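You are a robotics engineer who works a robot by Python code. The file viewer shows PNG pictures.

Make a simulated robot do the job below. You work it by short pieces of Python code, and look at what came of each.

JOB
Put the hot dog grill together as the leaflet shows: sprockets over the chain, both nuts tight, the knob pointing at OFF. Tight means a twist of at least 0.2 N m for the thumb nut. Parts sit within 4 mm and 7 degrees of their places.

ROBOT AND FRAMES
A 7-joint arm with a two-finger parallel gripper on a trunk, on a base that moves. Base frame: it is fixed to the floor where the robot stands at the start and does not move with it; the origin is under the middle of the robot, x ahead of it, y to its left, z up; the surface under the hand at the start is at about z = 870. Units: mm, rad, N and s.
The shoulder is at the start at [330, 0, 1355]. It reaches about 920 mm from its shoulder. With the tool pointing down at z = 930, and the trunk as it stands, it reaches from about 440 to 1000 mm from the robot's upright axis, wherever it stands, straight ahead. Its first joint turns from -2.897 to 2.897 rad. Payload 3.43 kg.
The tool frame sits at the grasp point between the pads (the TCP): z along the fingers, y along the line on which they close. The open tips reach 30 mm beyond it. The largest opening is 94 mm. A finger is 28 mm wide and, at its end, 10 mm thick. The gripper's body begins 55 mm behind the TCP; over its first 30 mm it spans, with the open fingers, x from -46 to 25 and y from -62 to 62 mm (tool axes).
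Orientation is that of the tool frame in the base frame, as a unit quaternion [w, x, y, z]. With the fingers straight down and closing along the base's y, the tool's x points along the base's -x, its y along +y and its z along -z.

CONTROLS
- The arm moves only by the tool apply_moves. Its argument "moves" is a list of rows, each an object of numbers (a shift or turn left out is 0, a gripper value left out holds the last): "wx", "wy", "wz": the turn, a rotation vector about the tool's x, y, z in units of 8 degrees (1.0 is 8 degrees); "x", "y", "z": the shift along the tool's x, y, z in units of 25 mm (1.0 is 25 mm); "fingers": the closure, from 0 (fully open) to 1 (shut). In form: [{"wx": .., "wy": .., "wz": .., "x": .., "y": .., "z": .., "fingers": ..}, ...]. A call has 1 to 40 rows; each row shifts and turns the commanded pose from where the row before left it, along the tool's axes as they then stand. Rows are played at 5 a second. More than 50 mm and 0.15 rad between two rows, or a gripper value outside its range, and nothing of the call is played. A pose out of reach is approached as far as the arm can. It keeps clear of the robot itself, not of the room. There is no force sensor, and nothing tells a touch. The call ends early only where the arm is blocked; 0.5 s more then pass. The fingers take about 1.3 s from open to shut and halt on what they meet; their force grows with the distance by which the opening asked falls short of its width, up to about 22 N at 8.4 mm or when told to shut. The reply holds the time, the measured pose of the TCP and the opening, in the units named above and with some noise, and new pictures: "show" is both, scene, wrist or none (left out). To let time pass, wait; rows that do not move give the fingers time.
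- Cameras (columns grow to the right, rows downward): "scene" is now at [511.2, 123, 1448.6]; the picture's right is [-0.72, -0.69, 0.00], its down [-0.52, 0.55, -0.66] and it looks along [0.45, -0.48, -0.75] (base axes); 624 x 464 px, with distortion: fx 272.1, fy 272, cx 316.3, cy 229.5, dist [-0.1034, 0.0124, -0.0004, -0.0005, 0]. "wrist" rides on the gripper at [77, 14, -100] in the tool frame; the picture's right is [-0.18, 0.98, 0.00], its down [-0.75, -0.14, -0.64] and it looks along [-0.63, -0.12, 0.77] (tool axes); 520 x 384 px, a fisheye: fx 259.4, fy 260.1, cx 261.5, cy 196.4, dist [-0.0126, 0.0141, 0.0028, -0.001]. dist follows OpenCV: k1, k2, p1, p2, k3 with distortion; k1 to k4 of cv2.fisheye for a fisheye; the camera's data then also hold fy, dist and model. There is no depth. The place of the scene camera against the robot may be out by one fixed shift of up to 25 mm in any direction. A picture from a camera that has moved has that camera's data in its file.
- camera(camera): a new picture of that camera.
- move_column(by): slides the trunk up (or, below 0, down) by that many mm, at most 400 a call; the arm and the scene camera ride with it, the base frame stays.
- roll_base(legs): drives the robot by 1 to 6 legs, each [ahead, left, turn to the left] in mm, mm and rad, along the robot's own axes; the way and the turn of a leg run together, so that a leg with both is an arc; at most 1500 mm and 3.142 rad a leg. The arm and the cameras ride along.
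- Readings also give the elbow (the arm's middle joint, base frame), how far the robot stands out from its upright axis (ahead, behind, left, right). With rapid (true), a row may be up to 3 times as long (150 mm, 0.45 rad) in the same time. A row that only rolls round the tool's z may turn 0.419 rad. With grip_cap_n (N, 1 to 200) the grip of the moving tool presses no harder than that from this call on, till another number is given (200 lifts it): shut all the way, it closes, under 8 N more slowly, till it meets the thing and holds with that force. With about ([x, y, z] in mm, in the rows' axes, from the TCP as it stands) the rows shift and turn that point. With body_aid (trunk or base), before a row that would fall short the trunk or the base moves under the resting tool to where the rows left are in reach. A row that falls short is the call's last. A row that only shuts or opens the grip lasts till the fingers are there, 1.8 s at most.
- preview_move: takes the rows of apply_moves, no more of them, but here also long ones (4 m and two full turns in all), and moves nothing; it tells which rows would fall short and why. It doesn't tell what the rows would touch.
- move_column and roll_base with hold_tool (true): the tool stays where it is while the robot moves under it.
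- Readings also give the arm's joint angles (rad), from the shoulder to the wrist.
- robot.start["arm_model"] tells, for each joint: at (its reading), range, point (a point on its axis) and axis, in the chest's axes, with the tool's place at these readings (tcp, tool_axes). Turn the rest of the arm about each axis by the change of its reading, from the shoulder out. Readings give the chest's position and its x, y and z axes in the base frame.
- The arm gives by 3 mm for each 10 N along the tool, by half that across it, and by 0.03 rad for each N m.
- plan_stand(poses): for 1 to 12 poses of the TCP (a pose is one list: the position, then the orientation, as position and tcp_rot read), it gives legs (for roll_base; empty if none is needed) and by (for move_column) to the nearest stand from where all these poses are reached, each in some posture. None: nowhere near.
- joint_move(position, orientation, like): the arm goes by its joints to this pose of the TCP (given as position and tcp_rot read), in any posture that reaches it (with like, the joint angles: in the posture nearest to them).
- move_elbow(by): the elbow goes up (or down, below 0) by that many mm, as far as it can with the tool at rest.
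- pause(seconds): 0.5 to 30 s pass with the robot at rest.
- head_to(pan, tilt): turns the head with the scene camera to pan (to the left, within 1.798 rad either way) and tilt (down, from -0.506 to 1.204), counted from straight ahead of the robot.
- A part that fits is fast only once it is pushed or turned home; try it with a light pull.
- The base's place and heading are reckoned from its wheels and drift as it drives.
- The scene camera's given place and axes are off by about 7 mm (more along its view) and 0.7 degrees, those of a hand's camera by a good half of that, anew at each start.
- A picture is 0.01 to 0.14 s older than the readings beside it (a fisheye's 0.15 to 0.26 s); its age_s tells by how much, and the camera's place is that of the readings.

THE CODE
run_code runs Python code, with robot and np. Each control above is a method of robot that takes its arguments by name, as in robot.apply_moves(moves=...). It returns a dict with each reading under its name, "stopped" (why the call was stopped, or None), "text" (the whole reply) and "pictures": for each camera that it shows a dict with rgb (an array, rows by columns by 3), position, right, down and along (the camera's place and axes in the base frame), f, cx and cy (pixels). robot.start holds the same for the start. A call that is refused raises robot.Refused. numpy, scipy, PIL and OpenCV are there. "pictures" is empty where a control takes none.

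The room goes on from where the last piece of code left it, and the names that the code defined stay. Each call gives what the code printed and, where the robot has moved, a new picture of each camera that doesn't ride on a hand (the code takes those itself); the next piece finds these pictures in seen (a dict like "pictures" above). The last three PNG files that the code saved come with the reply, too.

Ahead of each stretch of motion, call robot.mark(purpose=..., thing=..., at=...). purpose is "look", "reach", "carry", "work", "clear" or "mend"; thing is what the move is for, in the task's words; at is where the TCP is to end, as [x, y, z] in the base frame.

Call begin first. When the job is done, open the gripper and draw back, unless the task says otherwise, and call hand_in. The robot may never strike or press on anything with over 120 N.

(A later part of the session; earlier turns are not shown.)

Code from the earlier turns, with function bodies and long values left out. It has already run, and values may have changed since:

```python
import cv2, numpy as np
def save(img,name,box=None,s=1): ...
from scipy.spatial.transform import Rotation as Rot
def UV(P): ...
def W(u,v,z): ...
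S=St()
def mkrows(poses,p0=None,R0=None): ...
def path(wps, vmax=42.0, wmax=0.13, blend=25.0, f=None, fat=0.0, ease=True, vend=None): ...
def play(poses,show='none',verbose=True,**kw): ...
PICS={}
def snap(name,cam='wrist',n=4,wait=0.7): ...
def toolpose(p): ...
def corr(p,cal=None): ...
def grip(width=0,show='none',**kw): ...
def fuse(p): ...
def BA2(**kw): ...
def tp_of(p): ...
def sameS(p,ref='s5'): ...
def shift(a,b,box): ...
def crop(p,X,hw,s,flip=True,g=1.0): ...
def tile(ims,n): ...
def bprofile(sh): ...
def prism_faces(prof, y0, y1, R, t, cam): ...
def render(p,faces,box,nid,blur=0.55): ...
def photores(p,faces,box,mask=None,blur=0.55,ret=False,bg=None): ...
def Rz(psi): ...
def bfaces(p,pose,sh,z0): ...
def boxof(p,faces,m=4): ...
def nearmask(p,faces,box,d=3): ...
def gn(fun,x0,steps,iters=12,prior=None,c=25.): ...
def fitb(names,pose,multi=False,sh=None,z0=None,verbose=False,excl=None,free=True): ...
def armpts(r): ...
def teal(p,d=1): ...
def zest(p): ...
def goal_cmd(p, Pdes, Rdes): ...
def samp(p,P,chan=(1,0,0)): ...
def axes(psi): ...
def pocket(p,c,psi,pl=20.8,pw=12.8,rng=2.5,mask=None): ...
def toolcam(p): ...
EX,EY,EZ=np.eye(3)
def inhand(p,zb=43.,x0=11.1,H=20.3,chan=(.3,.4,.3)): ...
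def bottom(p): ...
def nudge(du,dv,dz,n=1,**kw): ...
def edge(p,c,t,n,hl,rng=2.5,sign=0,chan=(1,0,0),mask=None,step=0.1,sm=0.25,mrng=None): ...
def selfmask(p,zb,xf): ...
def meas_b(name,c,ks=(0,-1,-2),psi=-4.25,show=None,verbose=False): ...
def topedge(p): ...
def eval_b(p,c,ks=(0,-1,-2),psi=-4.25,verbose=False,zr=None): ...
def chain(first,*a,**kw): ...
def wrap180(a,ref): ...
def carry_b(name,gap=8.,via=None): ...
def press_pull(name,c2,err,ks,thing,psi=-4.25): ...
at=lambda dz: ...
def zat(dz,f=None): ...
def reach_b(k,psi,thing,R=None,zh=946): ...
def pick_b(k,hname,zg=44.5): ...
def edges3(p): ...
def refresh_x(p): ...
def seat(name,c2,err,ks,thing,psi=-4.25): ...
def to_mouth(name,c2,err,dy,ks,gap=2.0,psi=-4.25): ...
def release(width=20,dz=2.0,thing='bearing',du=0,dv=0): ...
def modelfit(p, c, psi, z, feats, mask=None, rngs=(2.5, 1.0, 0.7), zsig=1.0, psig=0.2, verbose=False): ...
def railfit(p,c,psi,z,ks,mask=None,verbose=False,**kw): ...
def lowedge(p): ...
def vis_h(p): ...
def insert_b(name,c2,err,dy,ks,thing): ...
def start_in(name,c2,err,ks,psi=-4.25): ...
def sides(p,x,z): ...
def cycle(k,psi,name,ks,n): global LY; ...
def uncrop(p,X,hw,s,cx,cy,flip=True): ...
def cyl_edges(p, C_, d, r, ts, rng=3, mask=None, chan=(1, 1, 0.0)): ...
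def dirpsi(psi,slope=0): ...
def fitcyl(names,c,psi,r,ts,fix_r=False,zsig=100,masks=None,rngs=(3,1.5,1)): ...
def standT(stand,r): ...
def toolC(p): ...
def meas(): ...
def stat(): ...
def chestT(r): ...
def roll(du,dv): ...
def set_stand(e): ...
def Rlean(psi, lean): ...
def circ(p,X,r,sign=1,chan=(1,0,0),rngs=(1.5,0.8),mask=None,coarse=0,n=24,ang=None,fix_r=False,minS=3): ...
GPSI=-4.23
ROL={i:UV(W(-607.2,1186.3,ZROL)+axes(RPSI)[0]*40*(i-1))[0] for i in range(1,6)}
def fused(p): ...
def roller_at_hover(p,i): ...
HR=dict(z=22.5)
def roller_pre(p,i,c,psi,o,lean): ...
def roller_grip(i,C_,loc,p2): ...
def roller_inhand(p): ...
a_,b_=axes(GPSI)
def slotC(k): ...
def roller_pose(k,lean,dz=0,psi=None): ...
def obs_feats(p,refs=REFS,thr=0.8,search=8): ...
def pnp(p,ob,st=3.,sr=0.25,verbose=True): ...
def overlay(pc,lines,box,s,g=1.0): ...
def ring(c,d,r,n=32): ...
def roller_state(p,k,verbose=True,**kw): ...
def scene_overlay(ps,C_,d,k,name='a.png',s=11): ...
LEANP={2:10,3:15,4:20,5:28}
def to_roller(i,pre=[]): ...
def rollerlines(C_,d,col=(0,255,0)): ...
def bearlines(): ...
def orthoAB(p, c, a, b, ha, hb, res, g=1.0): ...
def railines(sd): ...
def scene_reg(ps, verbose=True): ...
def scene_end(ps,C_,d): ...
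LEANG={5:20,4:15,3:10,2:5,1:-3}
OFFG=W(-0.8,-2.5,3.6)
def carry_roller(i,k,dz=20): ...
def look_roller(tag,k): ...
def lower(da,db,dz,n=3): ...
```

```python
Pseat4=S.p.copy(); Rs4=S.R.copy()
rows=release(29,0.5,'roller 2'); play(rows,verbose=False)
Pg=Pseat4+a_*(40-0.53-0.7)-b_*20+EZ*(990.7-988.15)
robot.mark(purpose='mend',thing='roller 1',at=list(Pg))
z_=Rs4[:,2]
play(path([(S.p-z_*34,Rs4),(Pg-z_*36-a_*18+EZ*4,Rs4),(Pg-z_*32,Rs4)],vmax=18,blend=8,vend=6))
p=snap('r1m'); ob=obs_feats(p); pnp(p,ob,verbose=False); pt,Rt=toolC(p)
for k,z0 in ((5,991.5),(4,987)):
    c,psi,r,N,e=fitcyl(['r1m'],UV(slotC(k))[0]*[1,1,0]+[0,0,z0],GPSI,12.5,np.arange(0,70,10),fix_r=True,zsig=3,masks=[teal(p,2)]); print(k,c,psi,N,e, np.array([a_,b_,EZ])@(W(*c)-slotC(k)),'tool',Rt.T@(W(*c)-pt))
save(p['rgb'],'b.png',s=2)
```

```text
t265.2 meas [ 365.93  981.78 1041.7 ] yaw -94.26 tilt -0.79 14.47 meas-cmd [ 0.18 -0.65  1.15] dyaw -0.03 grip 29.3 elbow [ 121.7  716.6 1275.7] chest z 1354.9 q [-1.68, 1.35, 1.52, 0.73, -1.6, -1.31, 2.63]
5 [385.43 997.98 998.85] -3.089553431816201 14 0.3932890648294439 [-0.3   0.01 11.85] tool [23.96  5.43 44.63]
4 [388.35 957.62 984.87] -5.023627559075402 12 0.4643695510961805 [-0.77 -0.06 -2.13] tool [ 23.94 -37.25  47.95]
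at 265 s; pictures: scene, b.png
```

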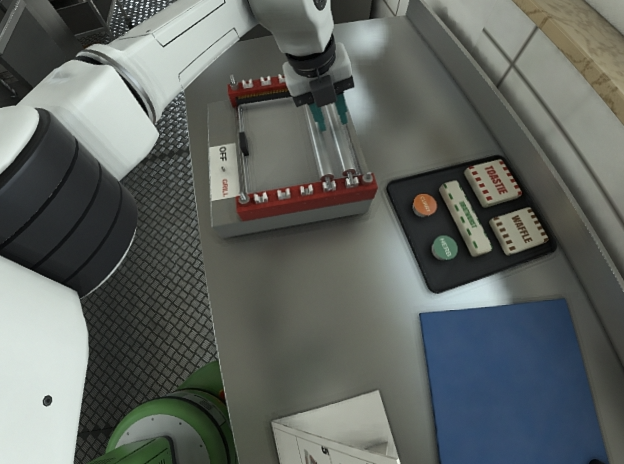

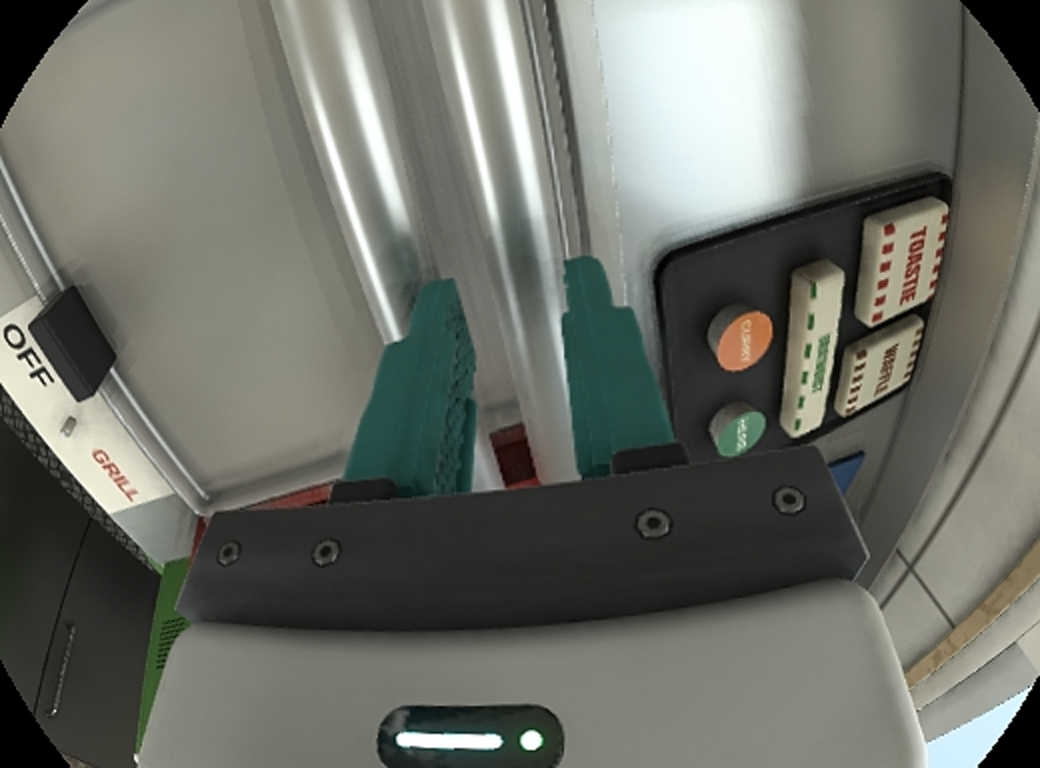

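```python
q=corr(p)
def cyl_lines(q,C_,d,r,t0,t1,col=(0,255,0)):
    cam=np.array(q['position']); L=[[],[]]
    for t in np.linspace(t0,t1,30):
        c=C_+d*t; w_=c-cam; w_-=d*(w_@d); D=np.linalg.norm(w_); w_/=D; n=np.cross(d,w_)
        for j,sd in enumerate((1,-1)): L[j].append(c+r*(sd*n*np.sqrt(1-(r/D)**2)-w_*r/D))
    return [(l,col) for l in L]
d1=b_+EZ*9/288; C1=slotC(5)+EZ*4.5-a_*0.5
print(pnp(p,ob)); pt,Rt=toolC(p); print('r1',Rt.T@(C1-d1*22-pt),'r2',Rt.T@(slotC(4)-b_*22-pt))
box=(110,0,330,260)
save(np.hstack([overlay(q,cyl_lines(q,C1,d1,12.5,-125,110)+cyl_lines(q,slotC(4),b_,12.5,-125,110),box,3,1.3),overlay(q,[],box,3,1.3)]),'a.png')
ps=snap('s18','scene',wait=0); save(ps['rgb'],'b.png',box=(270,55,400,205),s=6)
```

```text
pnp [-3.16 -1.   -0.11] [ 0.19  0.   -0.03] sd [1.21 0.8  0.73 0.15 0.15 0.09] res {'grill': [0.0, 0.1], 'curry': [0.1, -0.1], 'herb': [-0.0, 0.0], 'brat': [-0.1, -0.2], 'toa1': [-0.0, 0.0], 'toa2': [0.0, 0.0], 'waf': [-0.0, 0.2]}
[-2.28 -2.4  -0.11  0.08  0.17 -0.03]
r1 [ 1.93  3.18 52.3 ] r2 [  2.   -36.01  46.02]
at 265 s; pictures: a.png, b.png
```

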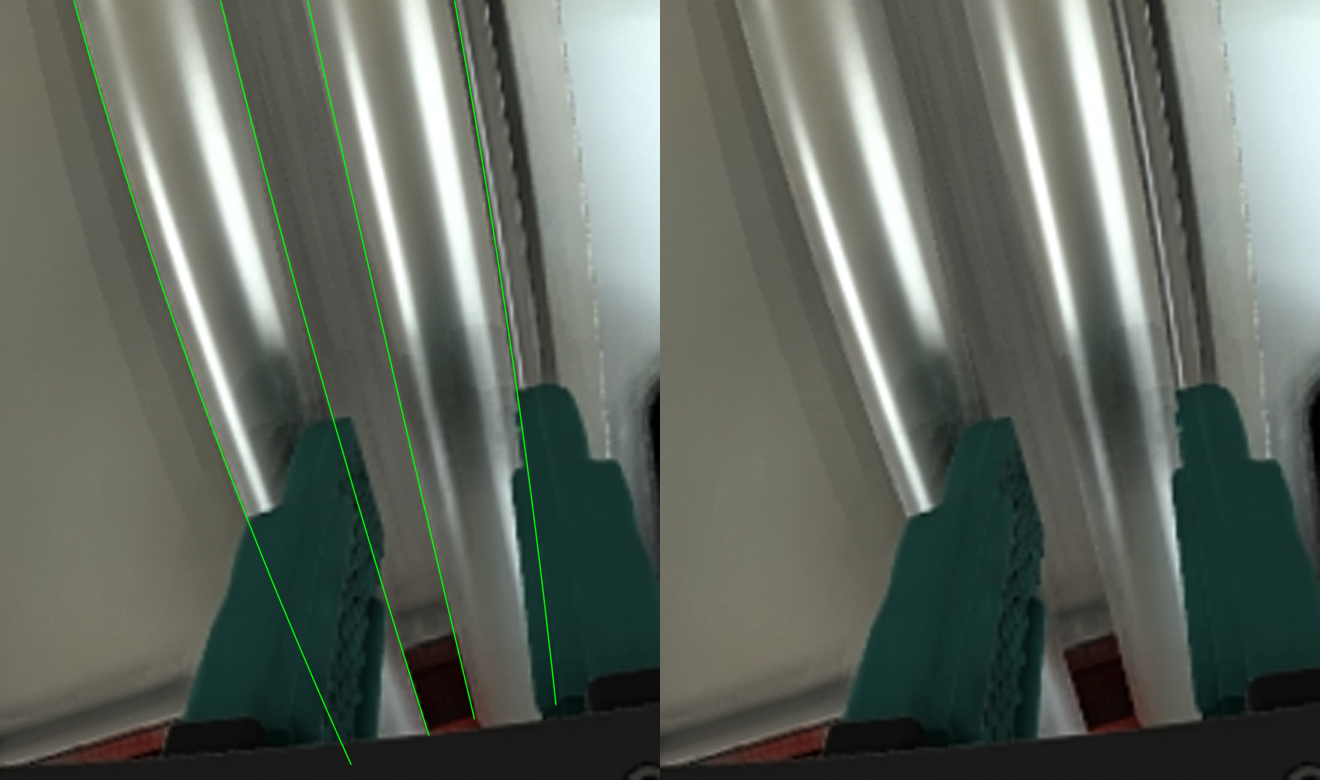

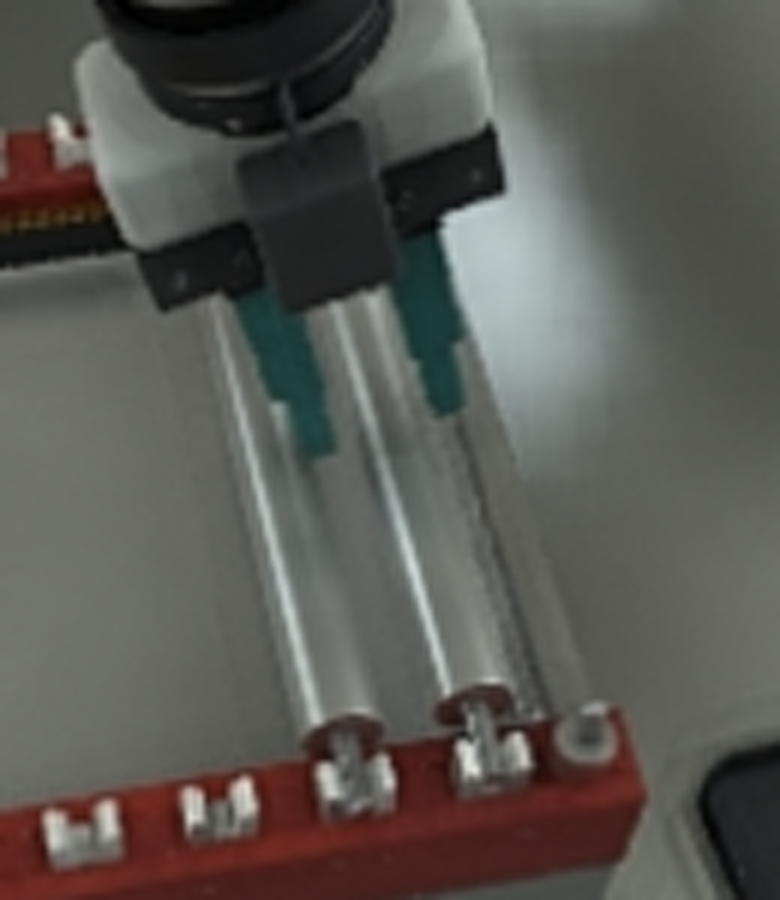

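```python
y_=S.R[:,1]; z_=S.R[:,2]
play([(S.p+y_*1.6+z_*4,S.R,None),(S.p+y_*2.0+z_*9,S.R,None),(S.p+y_*2.0+z_*14,S.R,None)])
p=snap('r1n'); ob=obs_feats(p); pnp(p,ob); pt,Rt=toolC(p); l1=Rt.T@(C1-d1*22-pt); print('r1',l1,'r2',Rt.T@(slotC(4)-b_*22-pt))
q=corr(p); save(np.hstack([overlay(q,cyl_lines(q,C1,d1,12.5,-125,110)+cyl_lines(q,slotC(4),b_,12.5,-125,110),box,3,1.3),overlay(q,[],box,3,1.3)]),'a.png')
```

```text
t266.2 meas [ 364.37  986.85 1028.5 ] yaw -94.26 tilt -0.79 14.47 meas-cmd [-0.97 -1.12  0.95] dyaw -0.03 grip 29.3 elbow [ 117.45  722.07 1271.  ] chest z 1354.9 q [-1.65, 1.33, 1.51, 0.7, -1.6, -1.29, 2.64]
pnp [-3.14  0.43  0.66] [ 0.09 -0.02  0.04] sd [1.19 0.81 0.73 0.16 0.16 0.09] res {'grill': [0.0, 0.1], 'curry': [0.1, 0.0], 'brat': [-0.1, -0.3], 'toa1': [0.0, -0.0], 'toa2': [0.0, 0.0], 'waf': [-0.1, 0.2]}
r1 [ 2.53 -0.87 38.73] r2 [  2.56 -40.05  32.44]
at 266 s; pictures: scene, a.png
```

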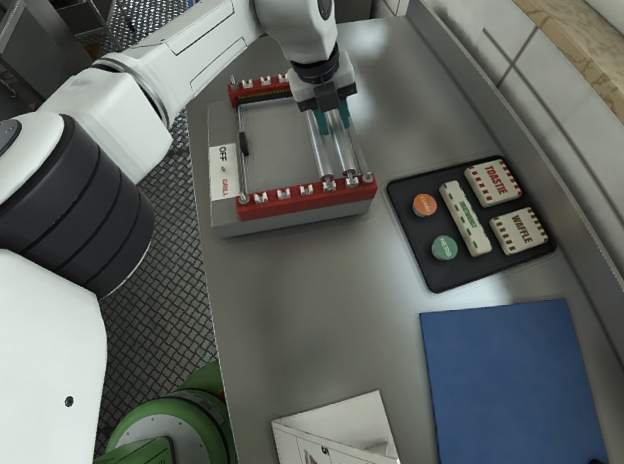

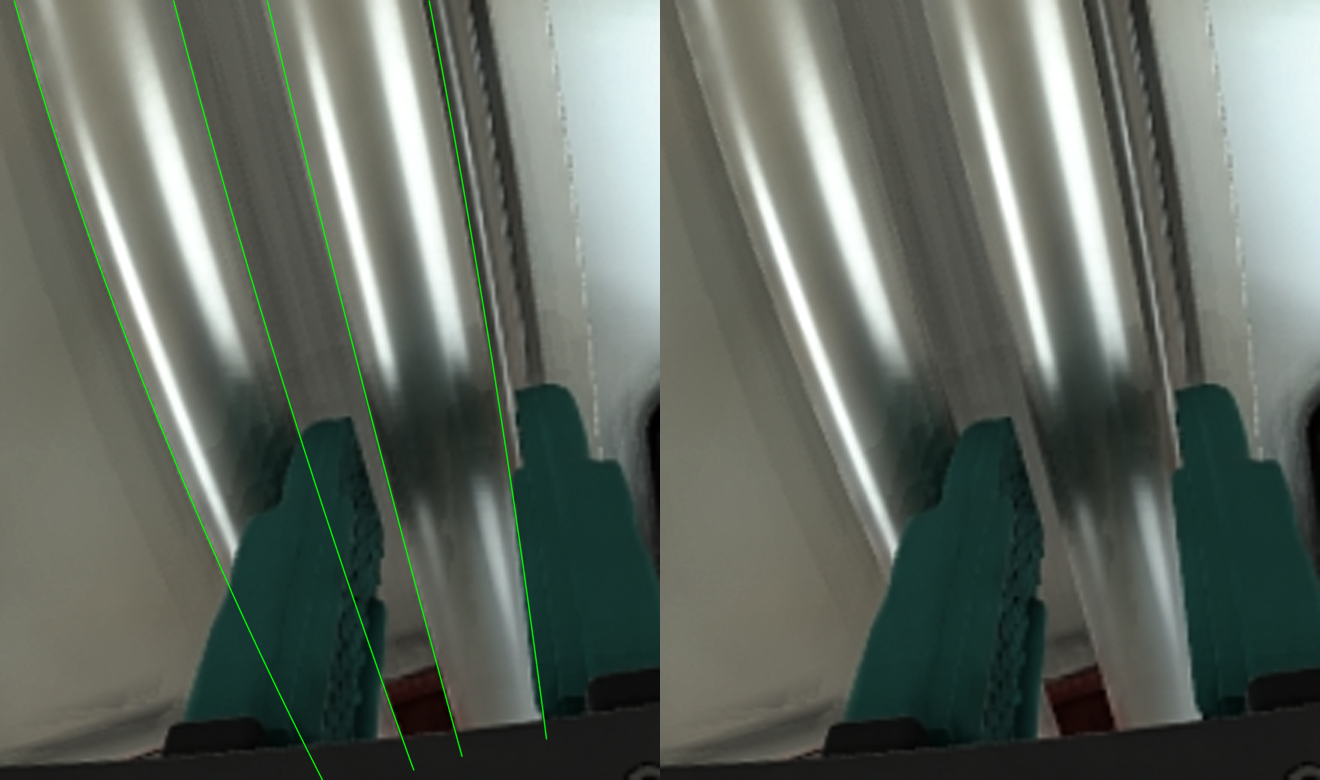

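```python
play([(S.p-y_*0.8+z_*5,S.R,None),(S.p-y_*0.9+z_*11,S.R,None),(S.p-y_*0.9+z_*15.5,S.R,None),(S.p-y_*0.9+z_*15.5,S.R,None)]); grip(0)
p=snap('r1g'); ob=obs_feats(p); pnp(p,ob); pt,Rt=toolC(p); l1=Rt.T@(C1-pt); print('r1',l1)
ps=snap('s19','scene',wait=0); db=scene_reg(ps,False); print(scene_end(ps,slotC(5),b_),db); scene_overlay(ps,slotC(5),b_,5); save(p['rgb'],'b.png',s=2)
pt_g=pt.copy()
```

```text
t267.1 meas [ 363.05  990.59 1014.8 ] yaw -94.25 tilt -0.91 14.65 meas-cmd [-2.06 -0.52  2.46] dyaw -0.02 grip 29.3 elbow [ 113.22  728.76 1259.7 ] chest z 1354.9 q [-1.64, 1.31, 1.51, 0.68, -1.58, -1.27, 2.65]
t267.9 meas [ 363.53  991.58 1015.4 ] yaw -94.24 tilt -0.94 14.49 meas-cmd [-1.58  0.47  3.06] dyaw -0.01 grip 24.5 elbow [ 114.13  727.88 1262.  ] chest z 1354.9 q [-1.64, 1.31, 1.51, 0.68, -1.58, -1.27, 2.65]
pnp [-1.7  -0.47 -1.65] [0.11 0.04 0.09] sd [1.14 0.77 0.71 0.16 0.16 0.09] res {'grill': [0.0, 0.1], 'curry': [0.0, -0.1], 'brat': [-0.2, -0.2], 'toa1': [-0.0, -0.0], 'toa2': [0.1, 0.0], 'waf': [0.0, 0.2]}
r1 [25.2  -0.63 22.28]
[np.float64(0.86), np.float64(0.59), np.float64(0.85), np.float64(0.87), np.float64(1.03)] -1.0649923127144714
at 268 s; pictures: scene, a.png, b.png
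```

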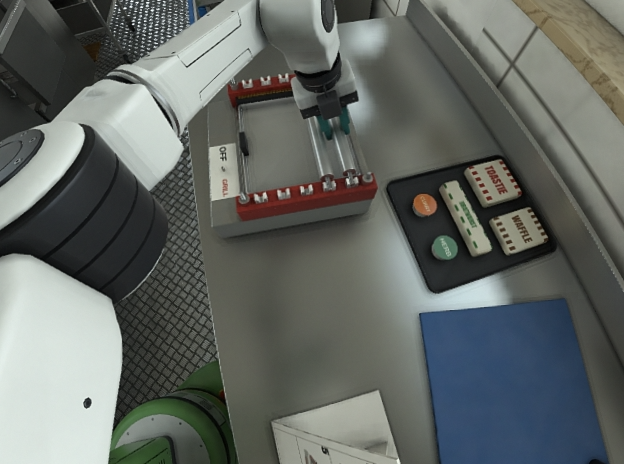

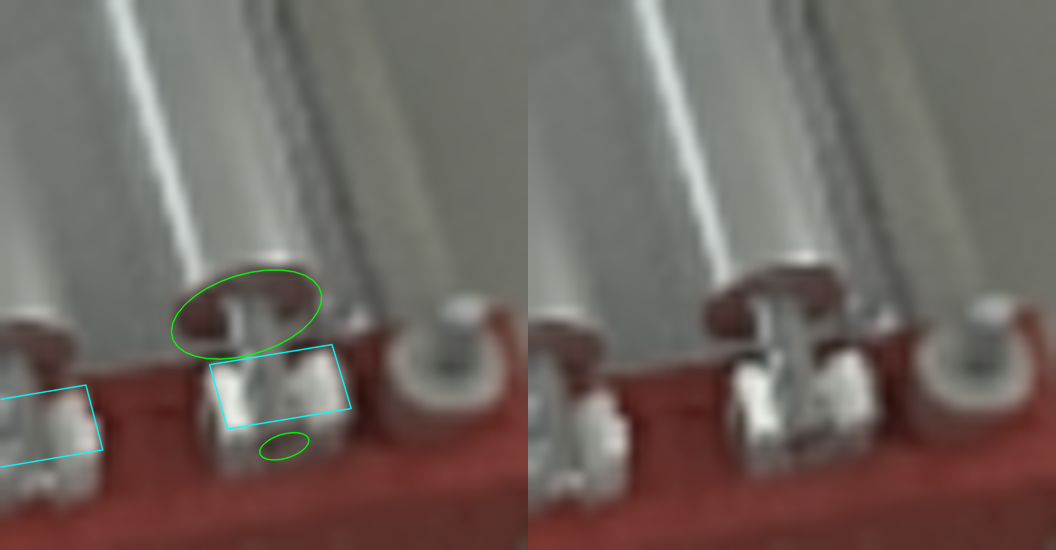

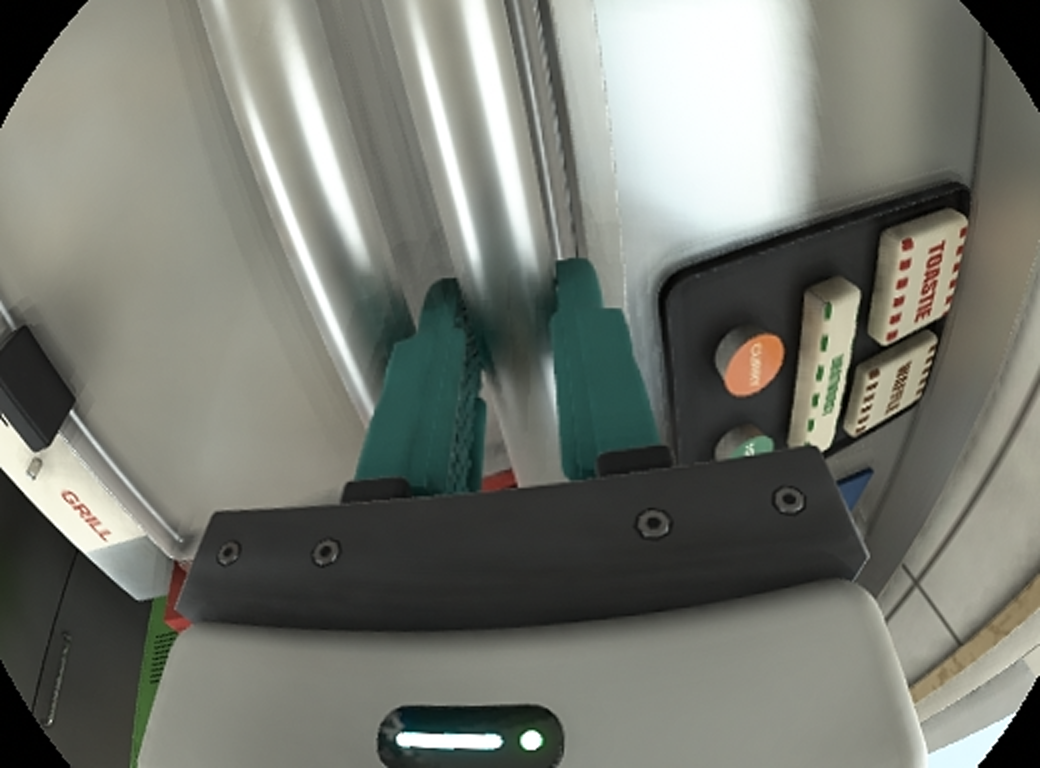

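```python
piv=S.p+(slotC(5)-b_*144-pt_g); P0=S.p.copy(); R0=S.R.copy(); ax=np.cross(EZ,b_)
rows=[(P0-b_*1.5,R0,None),(P0-b_*2.8,R0,None),(P0-b_*2.8,R0,None)]
for t in (0.33,0.67,1.0):
    Rr=Rot.from_rotvec(ax*np.radians(1.8)*t).as_matrix(); rows.append((piv+Rr@(P0-piv)-b_*2.8-EZ*0.7*t,Rr@R0,None))
play(rows)
p=snap('r1s'); ob=obs_feats(p); pnp(p,ob); pt,Rt=toolC(p); print('moved',np.array([a_,b_,EZ])@(pt-pt_g),'slope',np.degrees(Rt[2,0]))
ps=snap('s20','scene',wait=0); db=scene_reg(ps,False); print(scene_end(ps,slotC(5),b_),db); scene_overlay(ps,slotC(5),b_,5); save(p['rgb'],'b.png',s=2)
```

```text
t269.4 meas [ 361.47  991.46 1010.3 ] yaw -94.39 tilt -2.60 14.62 meas-cmd [-1.6  0.5  2.4] dyaw -0.64 grip 24.5 elbow [ 115.53  732.42 1261.  ] chest z 1355.0 q [-1.62, 1.3, 1.5, 0.64, -1.6, -1.3, 2.68]
pnp [-2.41 -0.09 -0.74] [0.08 0.1  0.12] sd [1.13 0.77 0.72 0.16 0.16 0.09] res {'grill': [0.1, 0.1], 'curry': [0.0, -0.0], 'brat': [-0.2, -0.2], 'toa1': [0.1, -0.0], 'toa2': [0.1, 0.0], 'waf': [-0.1, 0.2]}
moved [-0.03 -1.73 -3.25] slope -1.374751330317527
[np.float64(-1.48), np.float64(-1.67), np.float64(-1.27), np.float64(-1.21), np.float64(-1.1)] -1.0222844323143505
at 269 s; pictures: scene, a.png, b.png
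```

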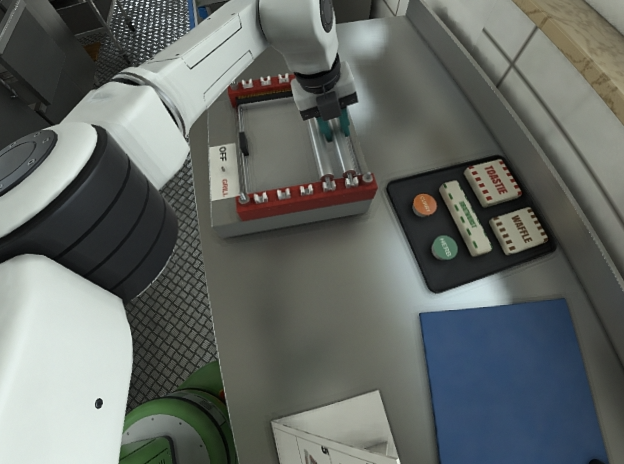

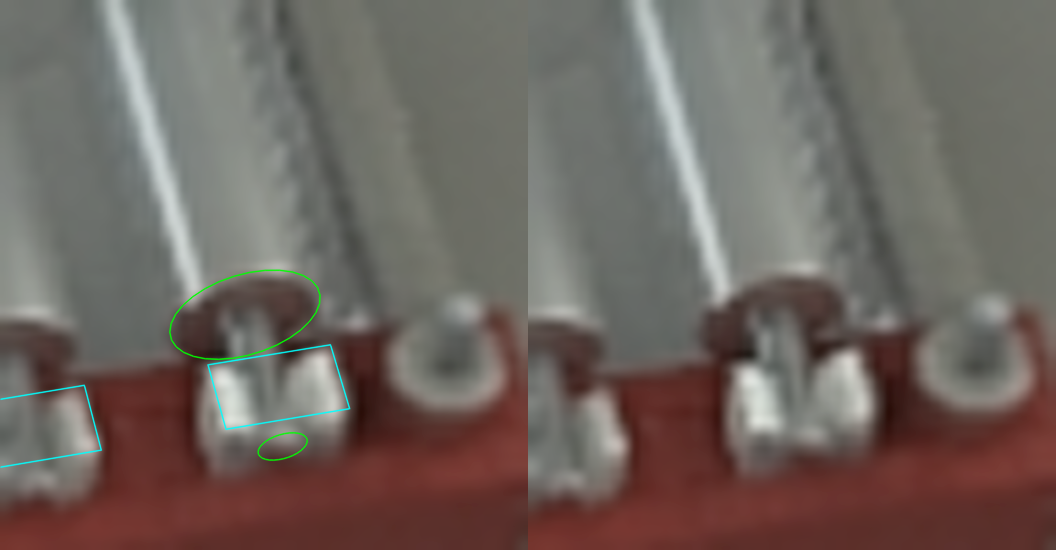

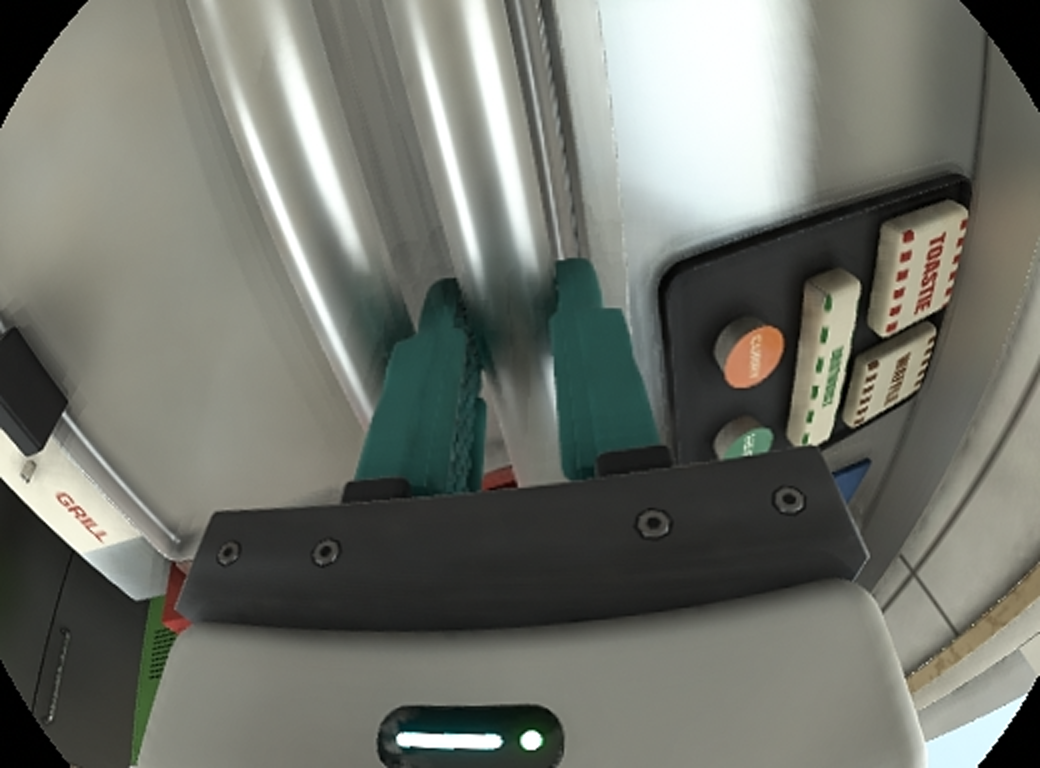

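```python
def leave_roller(i,w=29,dz=0.5):
    rows=release(w,dz,'roller %d'%i); P0=rows[-1][0]; R0=S.R.copy(); z_=R0[:,2]
    rows+=[(P0-z_*6,R0,None),(P0-z_*18,R0,None),(P0-z_*34,R0,None)]
    play(rows,verbose=False)
    return [(S.p+W(-25,0,45),R0)]
def check_seats(name,ks):
    ps=snap(name,'scene',n=8,wait=0); pc=corr(ps); db=scene_reg(ps,False); L=[]
    for k in ks:
        print(k,'b %.2f'%(np.median([x for x in scene_end(ps,slotC(k),b_) if x is not None])-db)); L+=rollerlines(slotC(k),b_)[2:]
    box=(222,58,345,105); box2=(235,160,378,205)
    save(tile([overlay(pc,L,box,9,0.8),overlay(pc,[],box,9,0.8),overlay(pc,[],box2,8,0.8)],1),'a.png')
pre=leave_roller(1)
p=to_roller(3,pre); c,psi,o=roller_at_hover(p,3); print(ROL[3]); save(p['rgb'],'b.png',s=2)
check_seats('s21',(5,4))
```

```text
every row is in reach
t276.7 meas [-606.17 1233.52 1013.6 ] yaw -87.21 tilt 1.06 14.65 meas-cmd [-1.46 -0.37 -4.84] dyaw -0.21 grip 44.5 elbow [-301.39 1072.11 1255.  ] chest z 1358.8 q [0.06, 1.27, 1.46, 1.09, -1.01, -1.44, 0.36]
roller [-602.97 1266.95  897.7 ] psi 3.27 26 0.13 end [-2.2  -1.36 -1.44 -1.73]
[-603.01 1266.19  897.7 ]
5 b -0.15
4 b -0.94
at 277 s; pictures: scene, b.png, a.png
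```

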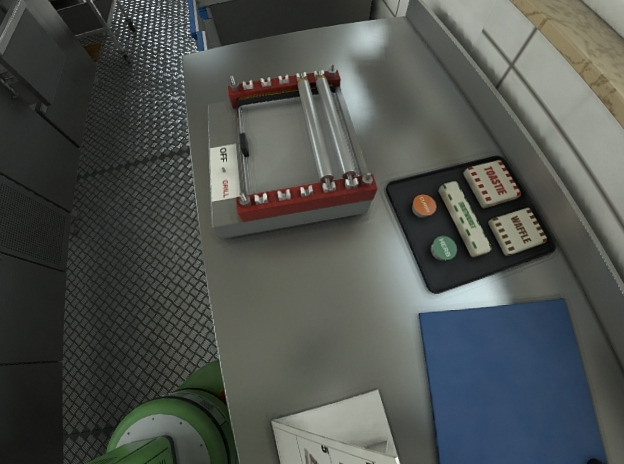

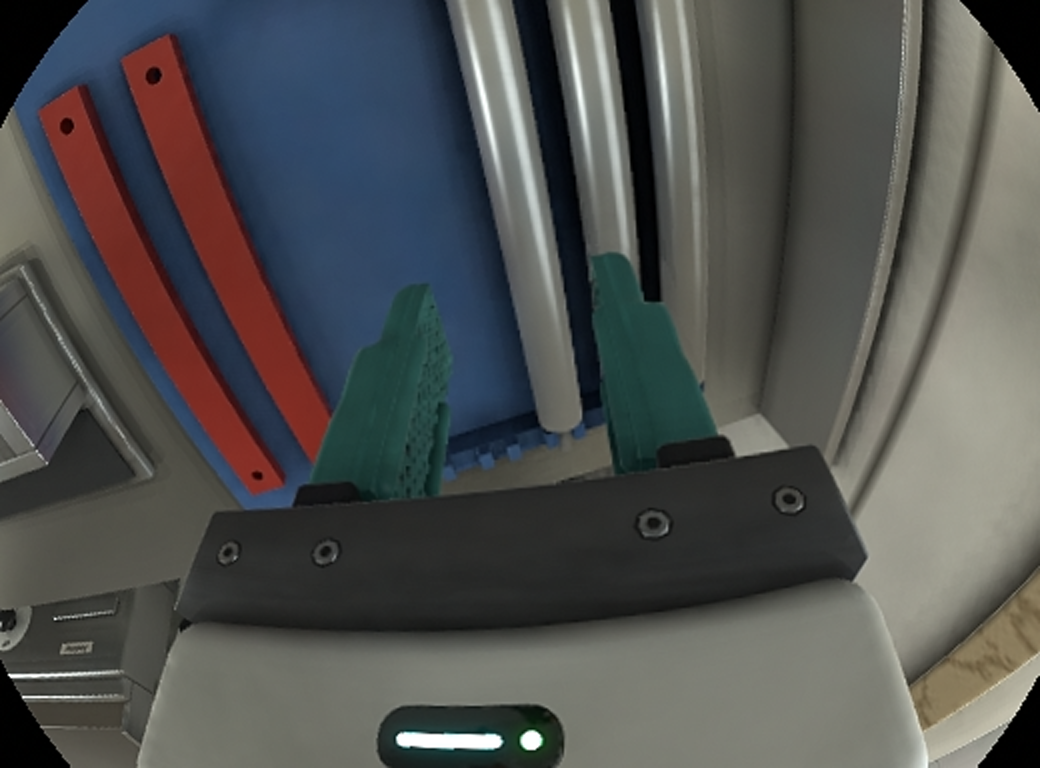

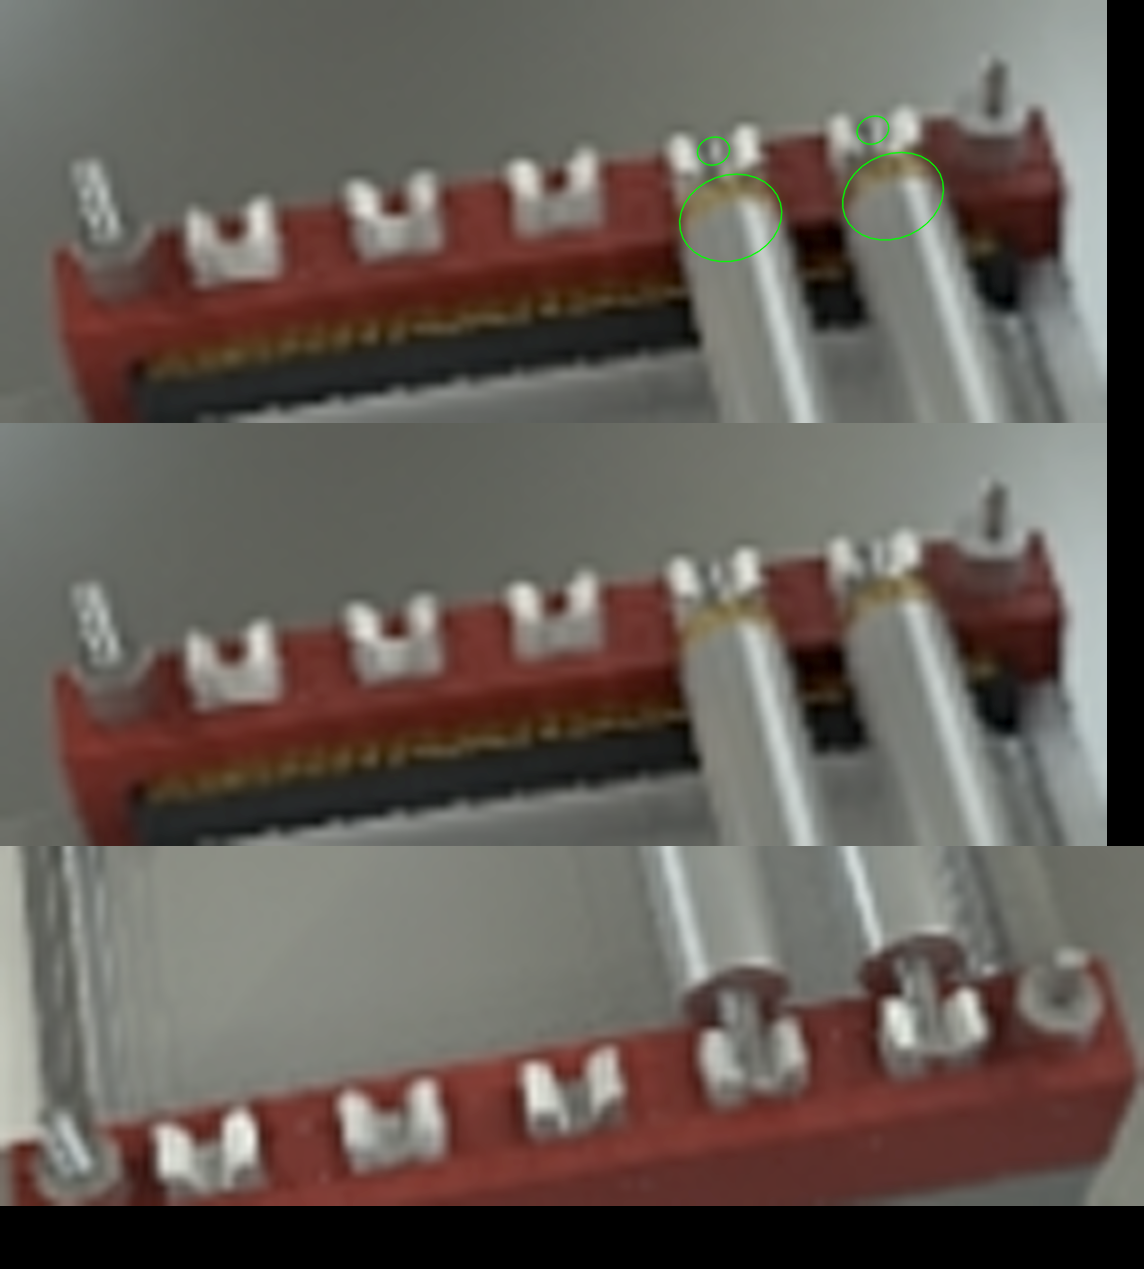

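```python
def pick_roller(i,c,psi,o):
    p=PICS['r%dh'%i]; C_,loc,p2=roller_pre(p,i,c,psi,o,LEANP[i])
    if abs(loc[1])>2.6 or abs(loc[2]-54)>4: print('off: stop'); save(p2['rgb'],'b.png',s=2); return False
    p=roller_grip(i,C_,loc,p2); print(roller_inhand(p)); save(p['rgb'],'b.png',s=2); return True
pick_roller(3,c,psi,o)
```

```text
t278.2 meas [-604.13 1250.5   950.8 ] yaw -87.21 tilt 1.06 14.65 meas-cmd [ 0.33 -1.19 -4.05] dyaw -0.42 grip 30.2 elbow [-317.86 1053.73 1224.6 ] chest z 1358.8 q [0.11, 1.19, 1.46, 0.92, -0.96, -1.31, 0.44]
roller in tool frame [ 0.65 -1.88 54.97] psi -3.17 5 0.20 fused [-0.15  2.47 55.84]
t279.8 meas [-604.39 1258.06  919.  ] yaw -87.05 tilt 1.10 14.41 meas-cmd [-0.24 -0.54 -3.19] dyaw -0.26 grip 30.2 elbow [-330.85 1046.76 1214.4 ] chest z 1358.8 q [0.16, 1.15, 1.44, 0.79, -0.94, -1.24, 0.5]
t280.5 meas [-604.5  1259.67  920.4 ] yaw -86.88 tilt 1.00 14.60 meas-cmd [-0.35  1.07 -1.79] dyaw -0.08 grip 24.4 elbow [-332.32 1046.24 1212.1 ] chest z 1358.8 q [0.16, 1.15, 1.44, 0.79, -0.94, -1.24, 0.5]
in hand [ 0.13  1.11 23.71] {'z': 22.5, 'loc': array([ 0.02, -0.1 , 23.71]), 'dir': array([ 1., -0.,  0.])}
(16, array([ 0.4, -0.2,  0.4, -0.2,  0.4, -0.2,  0.4, -0.3,  0.3, -0.2,  0.4, -0.2,  0.4, -0.3,  0.3, -0.3]))
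at 281 s; pictures: scene, b.png
```

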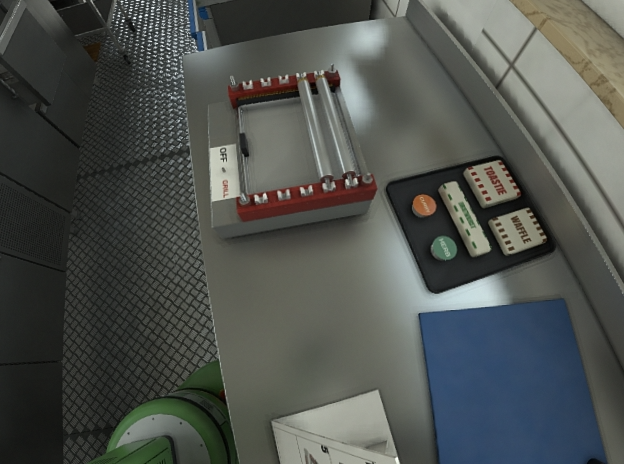

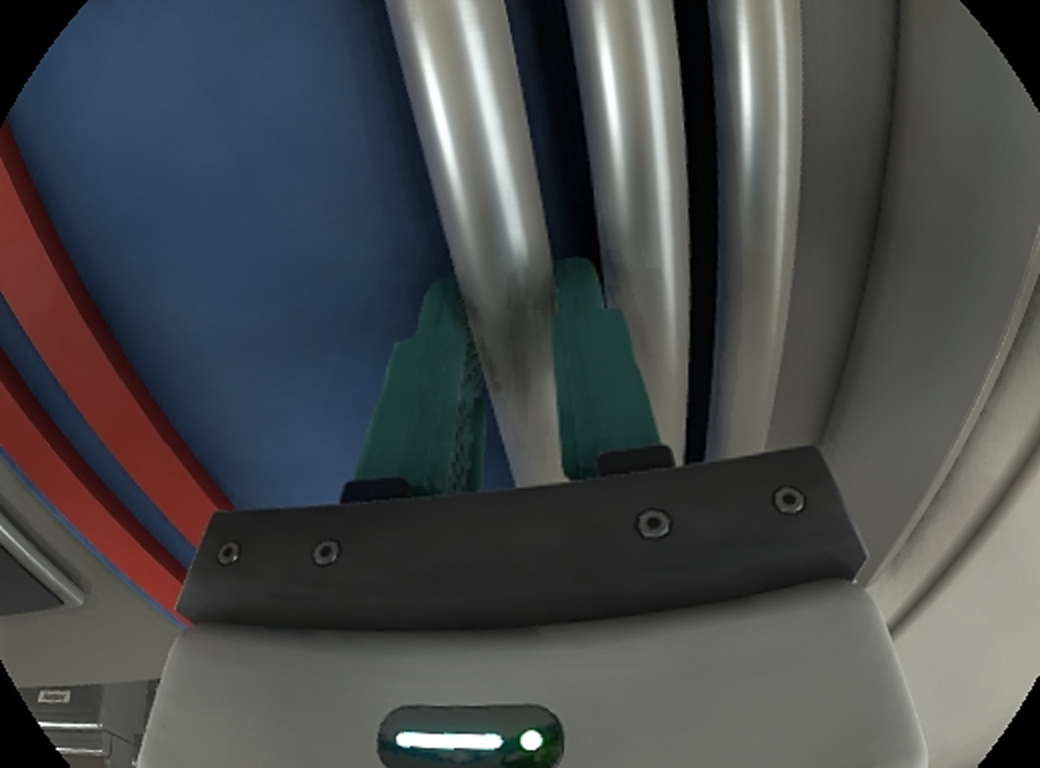

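```python
HR['loc'][1]=0.2; OFFG=OFFG+a_*1.6+b_*1.3-EZ*1.5
if carry_roller(3,3,dz=18): C_,d,rel,sb=look_roller('r3a',3)
```

```text
every row is in reach 34
t287.7 meas [ 389.73  914.15 1028.8 ] yaw -94.04 tilt -0.28 9.75 meas-cmd [-1.49 -0.86  2.58] dyaw 0.19 grip 24.4 elbow [ 114.53  698.63 1276.7 ] chest z 1359.7 q [-1.72, 1.33, 1.48, 0.65, -1.51, -1.36, 2.74]
in hand (16, array([ 0.2, -0.5,  0.1, -0.5,  0.1, -0.5,  0.1, -0.5,  0.1, -0.5,  0.1, -0.5,  0.2, -0.5,  0.1, -0.5]))
rel slot a,b,z [ 1.15 -4.58 18.31] +u end a -0.56 z 0.62 n 7
end [ 0.57  0.47 -0.21 -1.17 -0.55] db -1.15 scene b -3.64
at 288 s; pictures: scene, a.png, b.png
```

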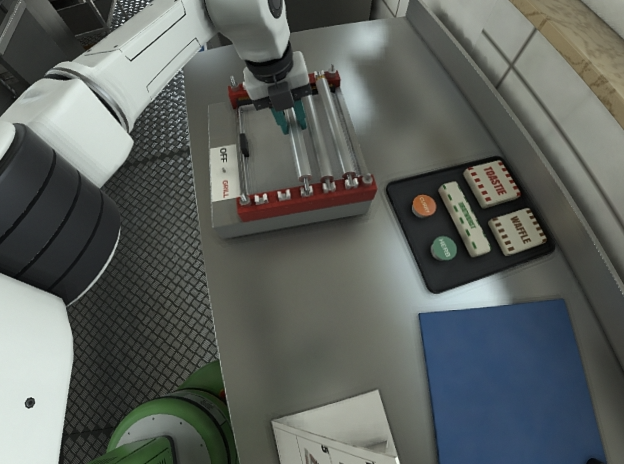

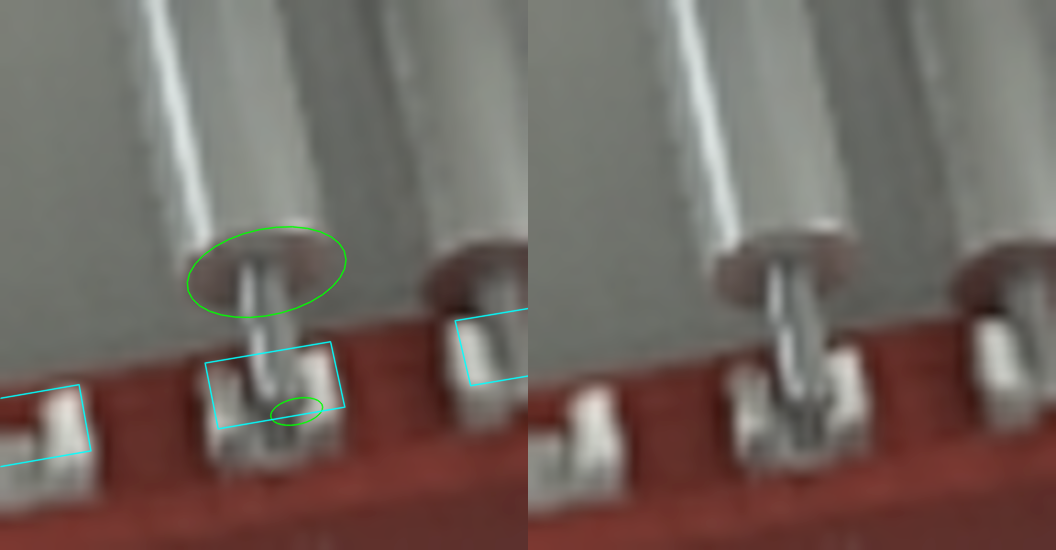

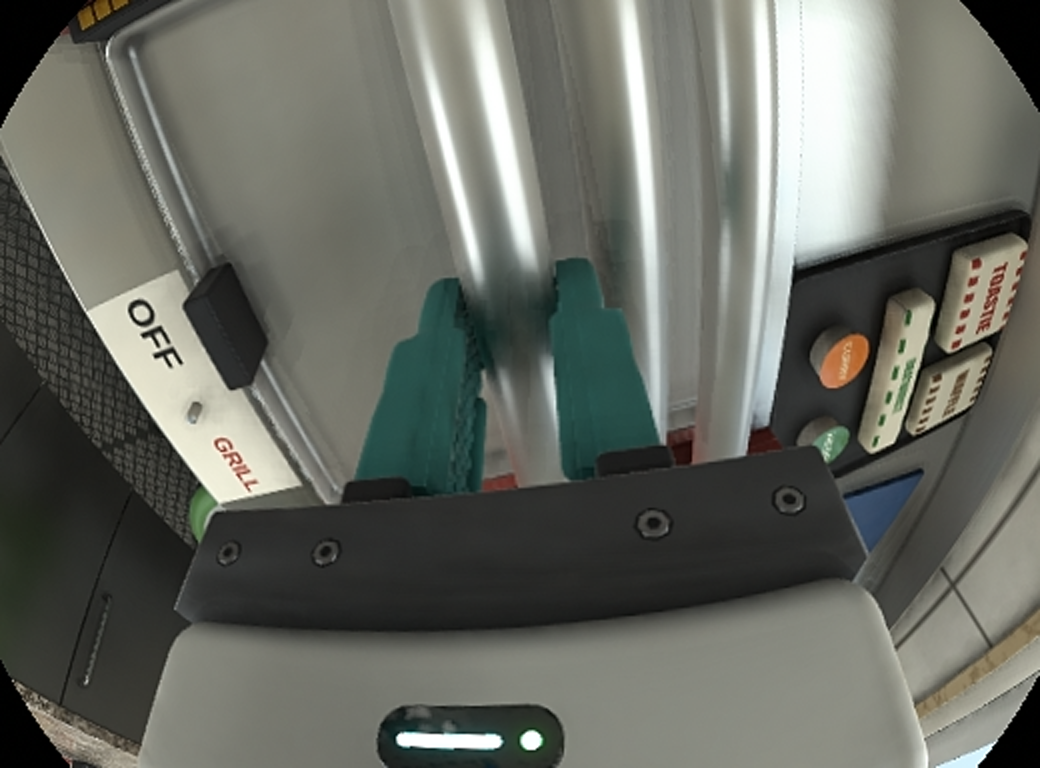

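```python
def refit_inhand(p):
    q=toolcam(p)
    for it in range(2):
        e=cyl_edges(q,HR['loc']*[0,1,1],EX,12.5,np.arange(22,80,8),2.5,None,(1,1,1))
        a=[o for t,sd,o,nn in e if sd==1]; b=[o for t,sd,o,nn in e if sd==-1]
        if len(a)<4 or len(b)<4: return
        dr=(np.median(a)+np.median(b))/2-0.07; dy=(np.median(a)-np.median(b))/2
        if abs(dr)>0.12: HR['loc'][2]-=dr/12.5*125; HR['loc'][1]+=dy*0
    print('loc',HR['loc'])
def look_roller(tag,k,new=True):
    p=snap(tag) if new else PICS[tag]; refit_inhand(p); ih=roller_inhand(p); print('in hand',ih); C_,d,rel=roller_state(p,k,verbose=False)
    ps=snap('s_'+tag,'scene',wait=0); db=scene_reg(ps,False); e=[x for x in scene_end(ps,C_,d) if x is not None]
    sb=rel[1]+np.median(e)-db; print('end',np.round(e,2),'db %.2f'%db,'scene b %.2f'%sb)
    scene_overlay(ps,C_,d,k); save(p['rgb'],'b.png',s=2); return C_,d,rel,sb
C_,d,rel,sb=look_roller('r3a',3,False)
```

```text
in hand (10, array([-0.5, -0.5, -0.5, -0.6, -0.5, -0.5,  0.7, -0.5,  0.7, -0.5]))
rel slot a,b,z [ 1.58 -4.57 15.89] +u end a -0.55 z 0.62 n 7
end [2.37 2.14 1.3  0.34 0.99] db -1.18 scene b -2.08
at 288 s; pictures: a.png, b.png
```

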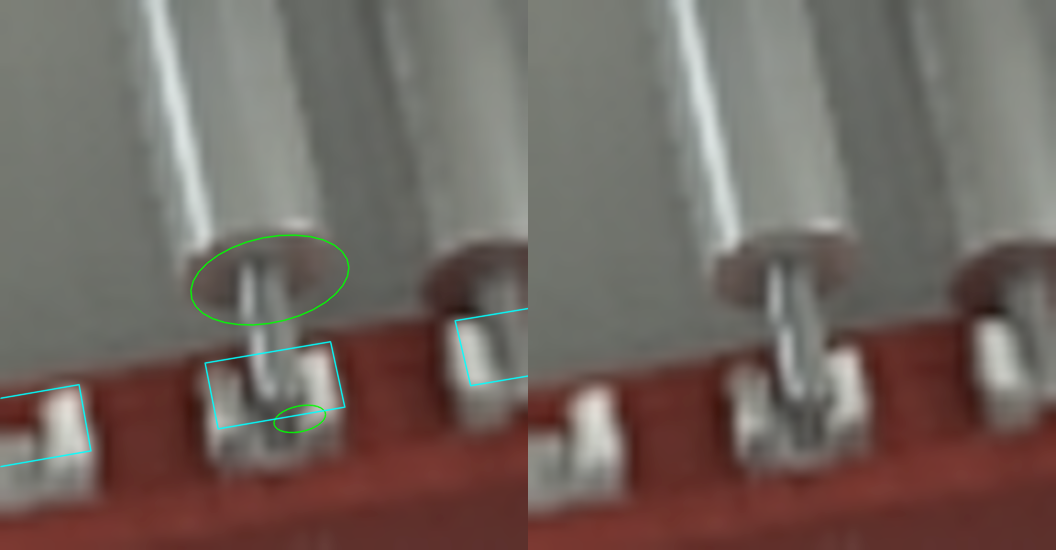

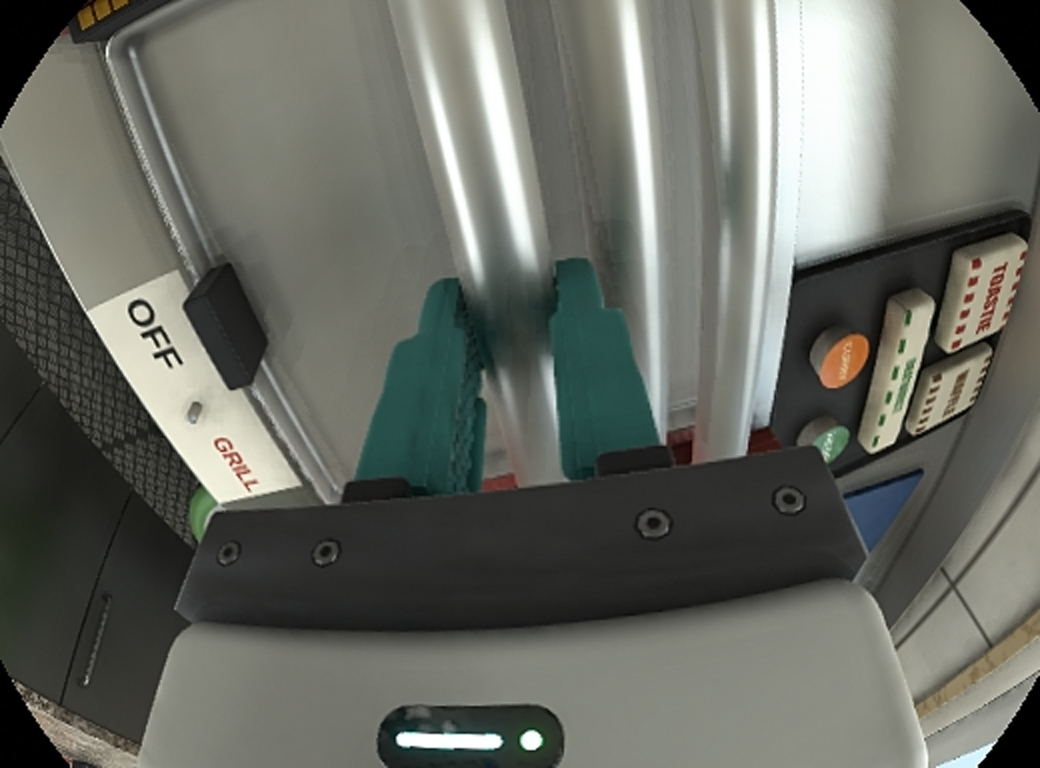

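```python
print(HR['loc'])
ims=[]
for n in ('r3c','r3a','r2c','r2a'):
    q=toolcam(PICS[n]); C0=np.array([0,0.2,23.7]); cam=np.array(q['position'])
    out=[]
    for sd in (1,-1):
        prof=[]
        for t in np.arange(25,75,2.):
            c=C0+EX*t; w_=c-cam; w_[0]=0; D=np.linalg.norm(w_); w_/=D; nn_=np.cross(EX,w_); nn=sd*nn_*np.sqrt(1-(12.5/D)**2)-w_*12.5/D
            I,ok,uv=samp(q,c+nn*(12.5+np.arange(-3,3.01,0.5))[:,None],(1,1,1)); prof.append(I)
        print(n,sd,np.round(UV(nn)[0]*0+nn,2),np.round(np.mean(prof,0)).astype(int))
```

```text
[ 0.02  0.2  26.18]
r3c 1 [ 0.   -0.98 -0.22] [371 332 306 289 281 270 263 205 100  76  87  87  88]
r3c -1 [0.   1.   0.01] [314 302 291 287 284 165  71  78  78  79  76  70  62]
r3a 1 [ 0.   -0.98 -0.22] [453 413 400 394 388 391 367 321 316 320 320 320 323]
r3a -1 [0.   1.   0.01] [454 438 424 412 406 344 284 283 284 286 281 280 282]
r2c 1 [ 0.   -0.98 -0.22] [478 388 340 314 301 293 281 262 168  87  87  94  95]
r2c -1 [0.   1.   0.01] [328 315 304 298 298 198  86  85  88  89  88  83  78]
r2a 1 [ 0.   -0.98 -0.22] [545 475 445 433 428 425 424 432 391 348 350 351 352]
r2a -1 [0.   1.   0.01] [489 471 452 436 420 374 345 349 352 359 361 361 362]
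at 288 s; pictures: none, as the robot has not moved
```

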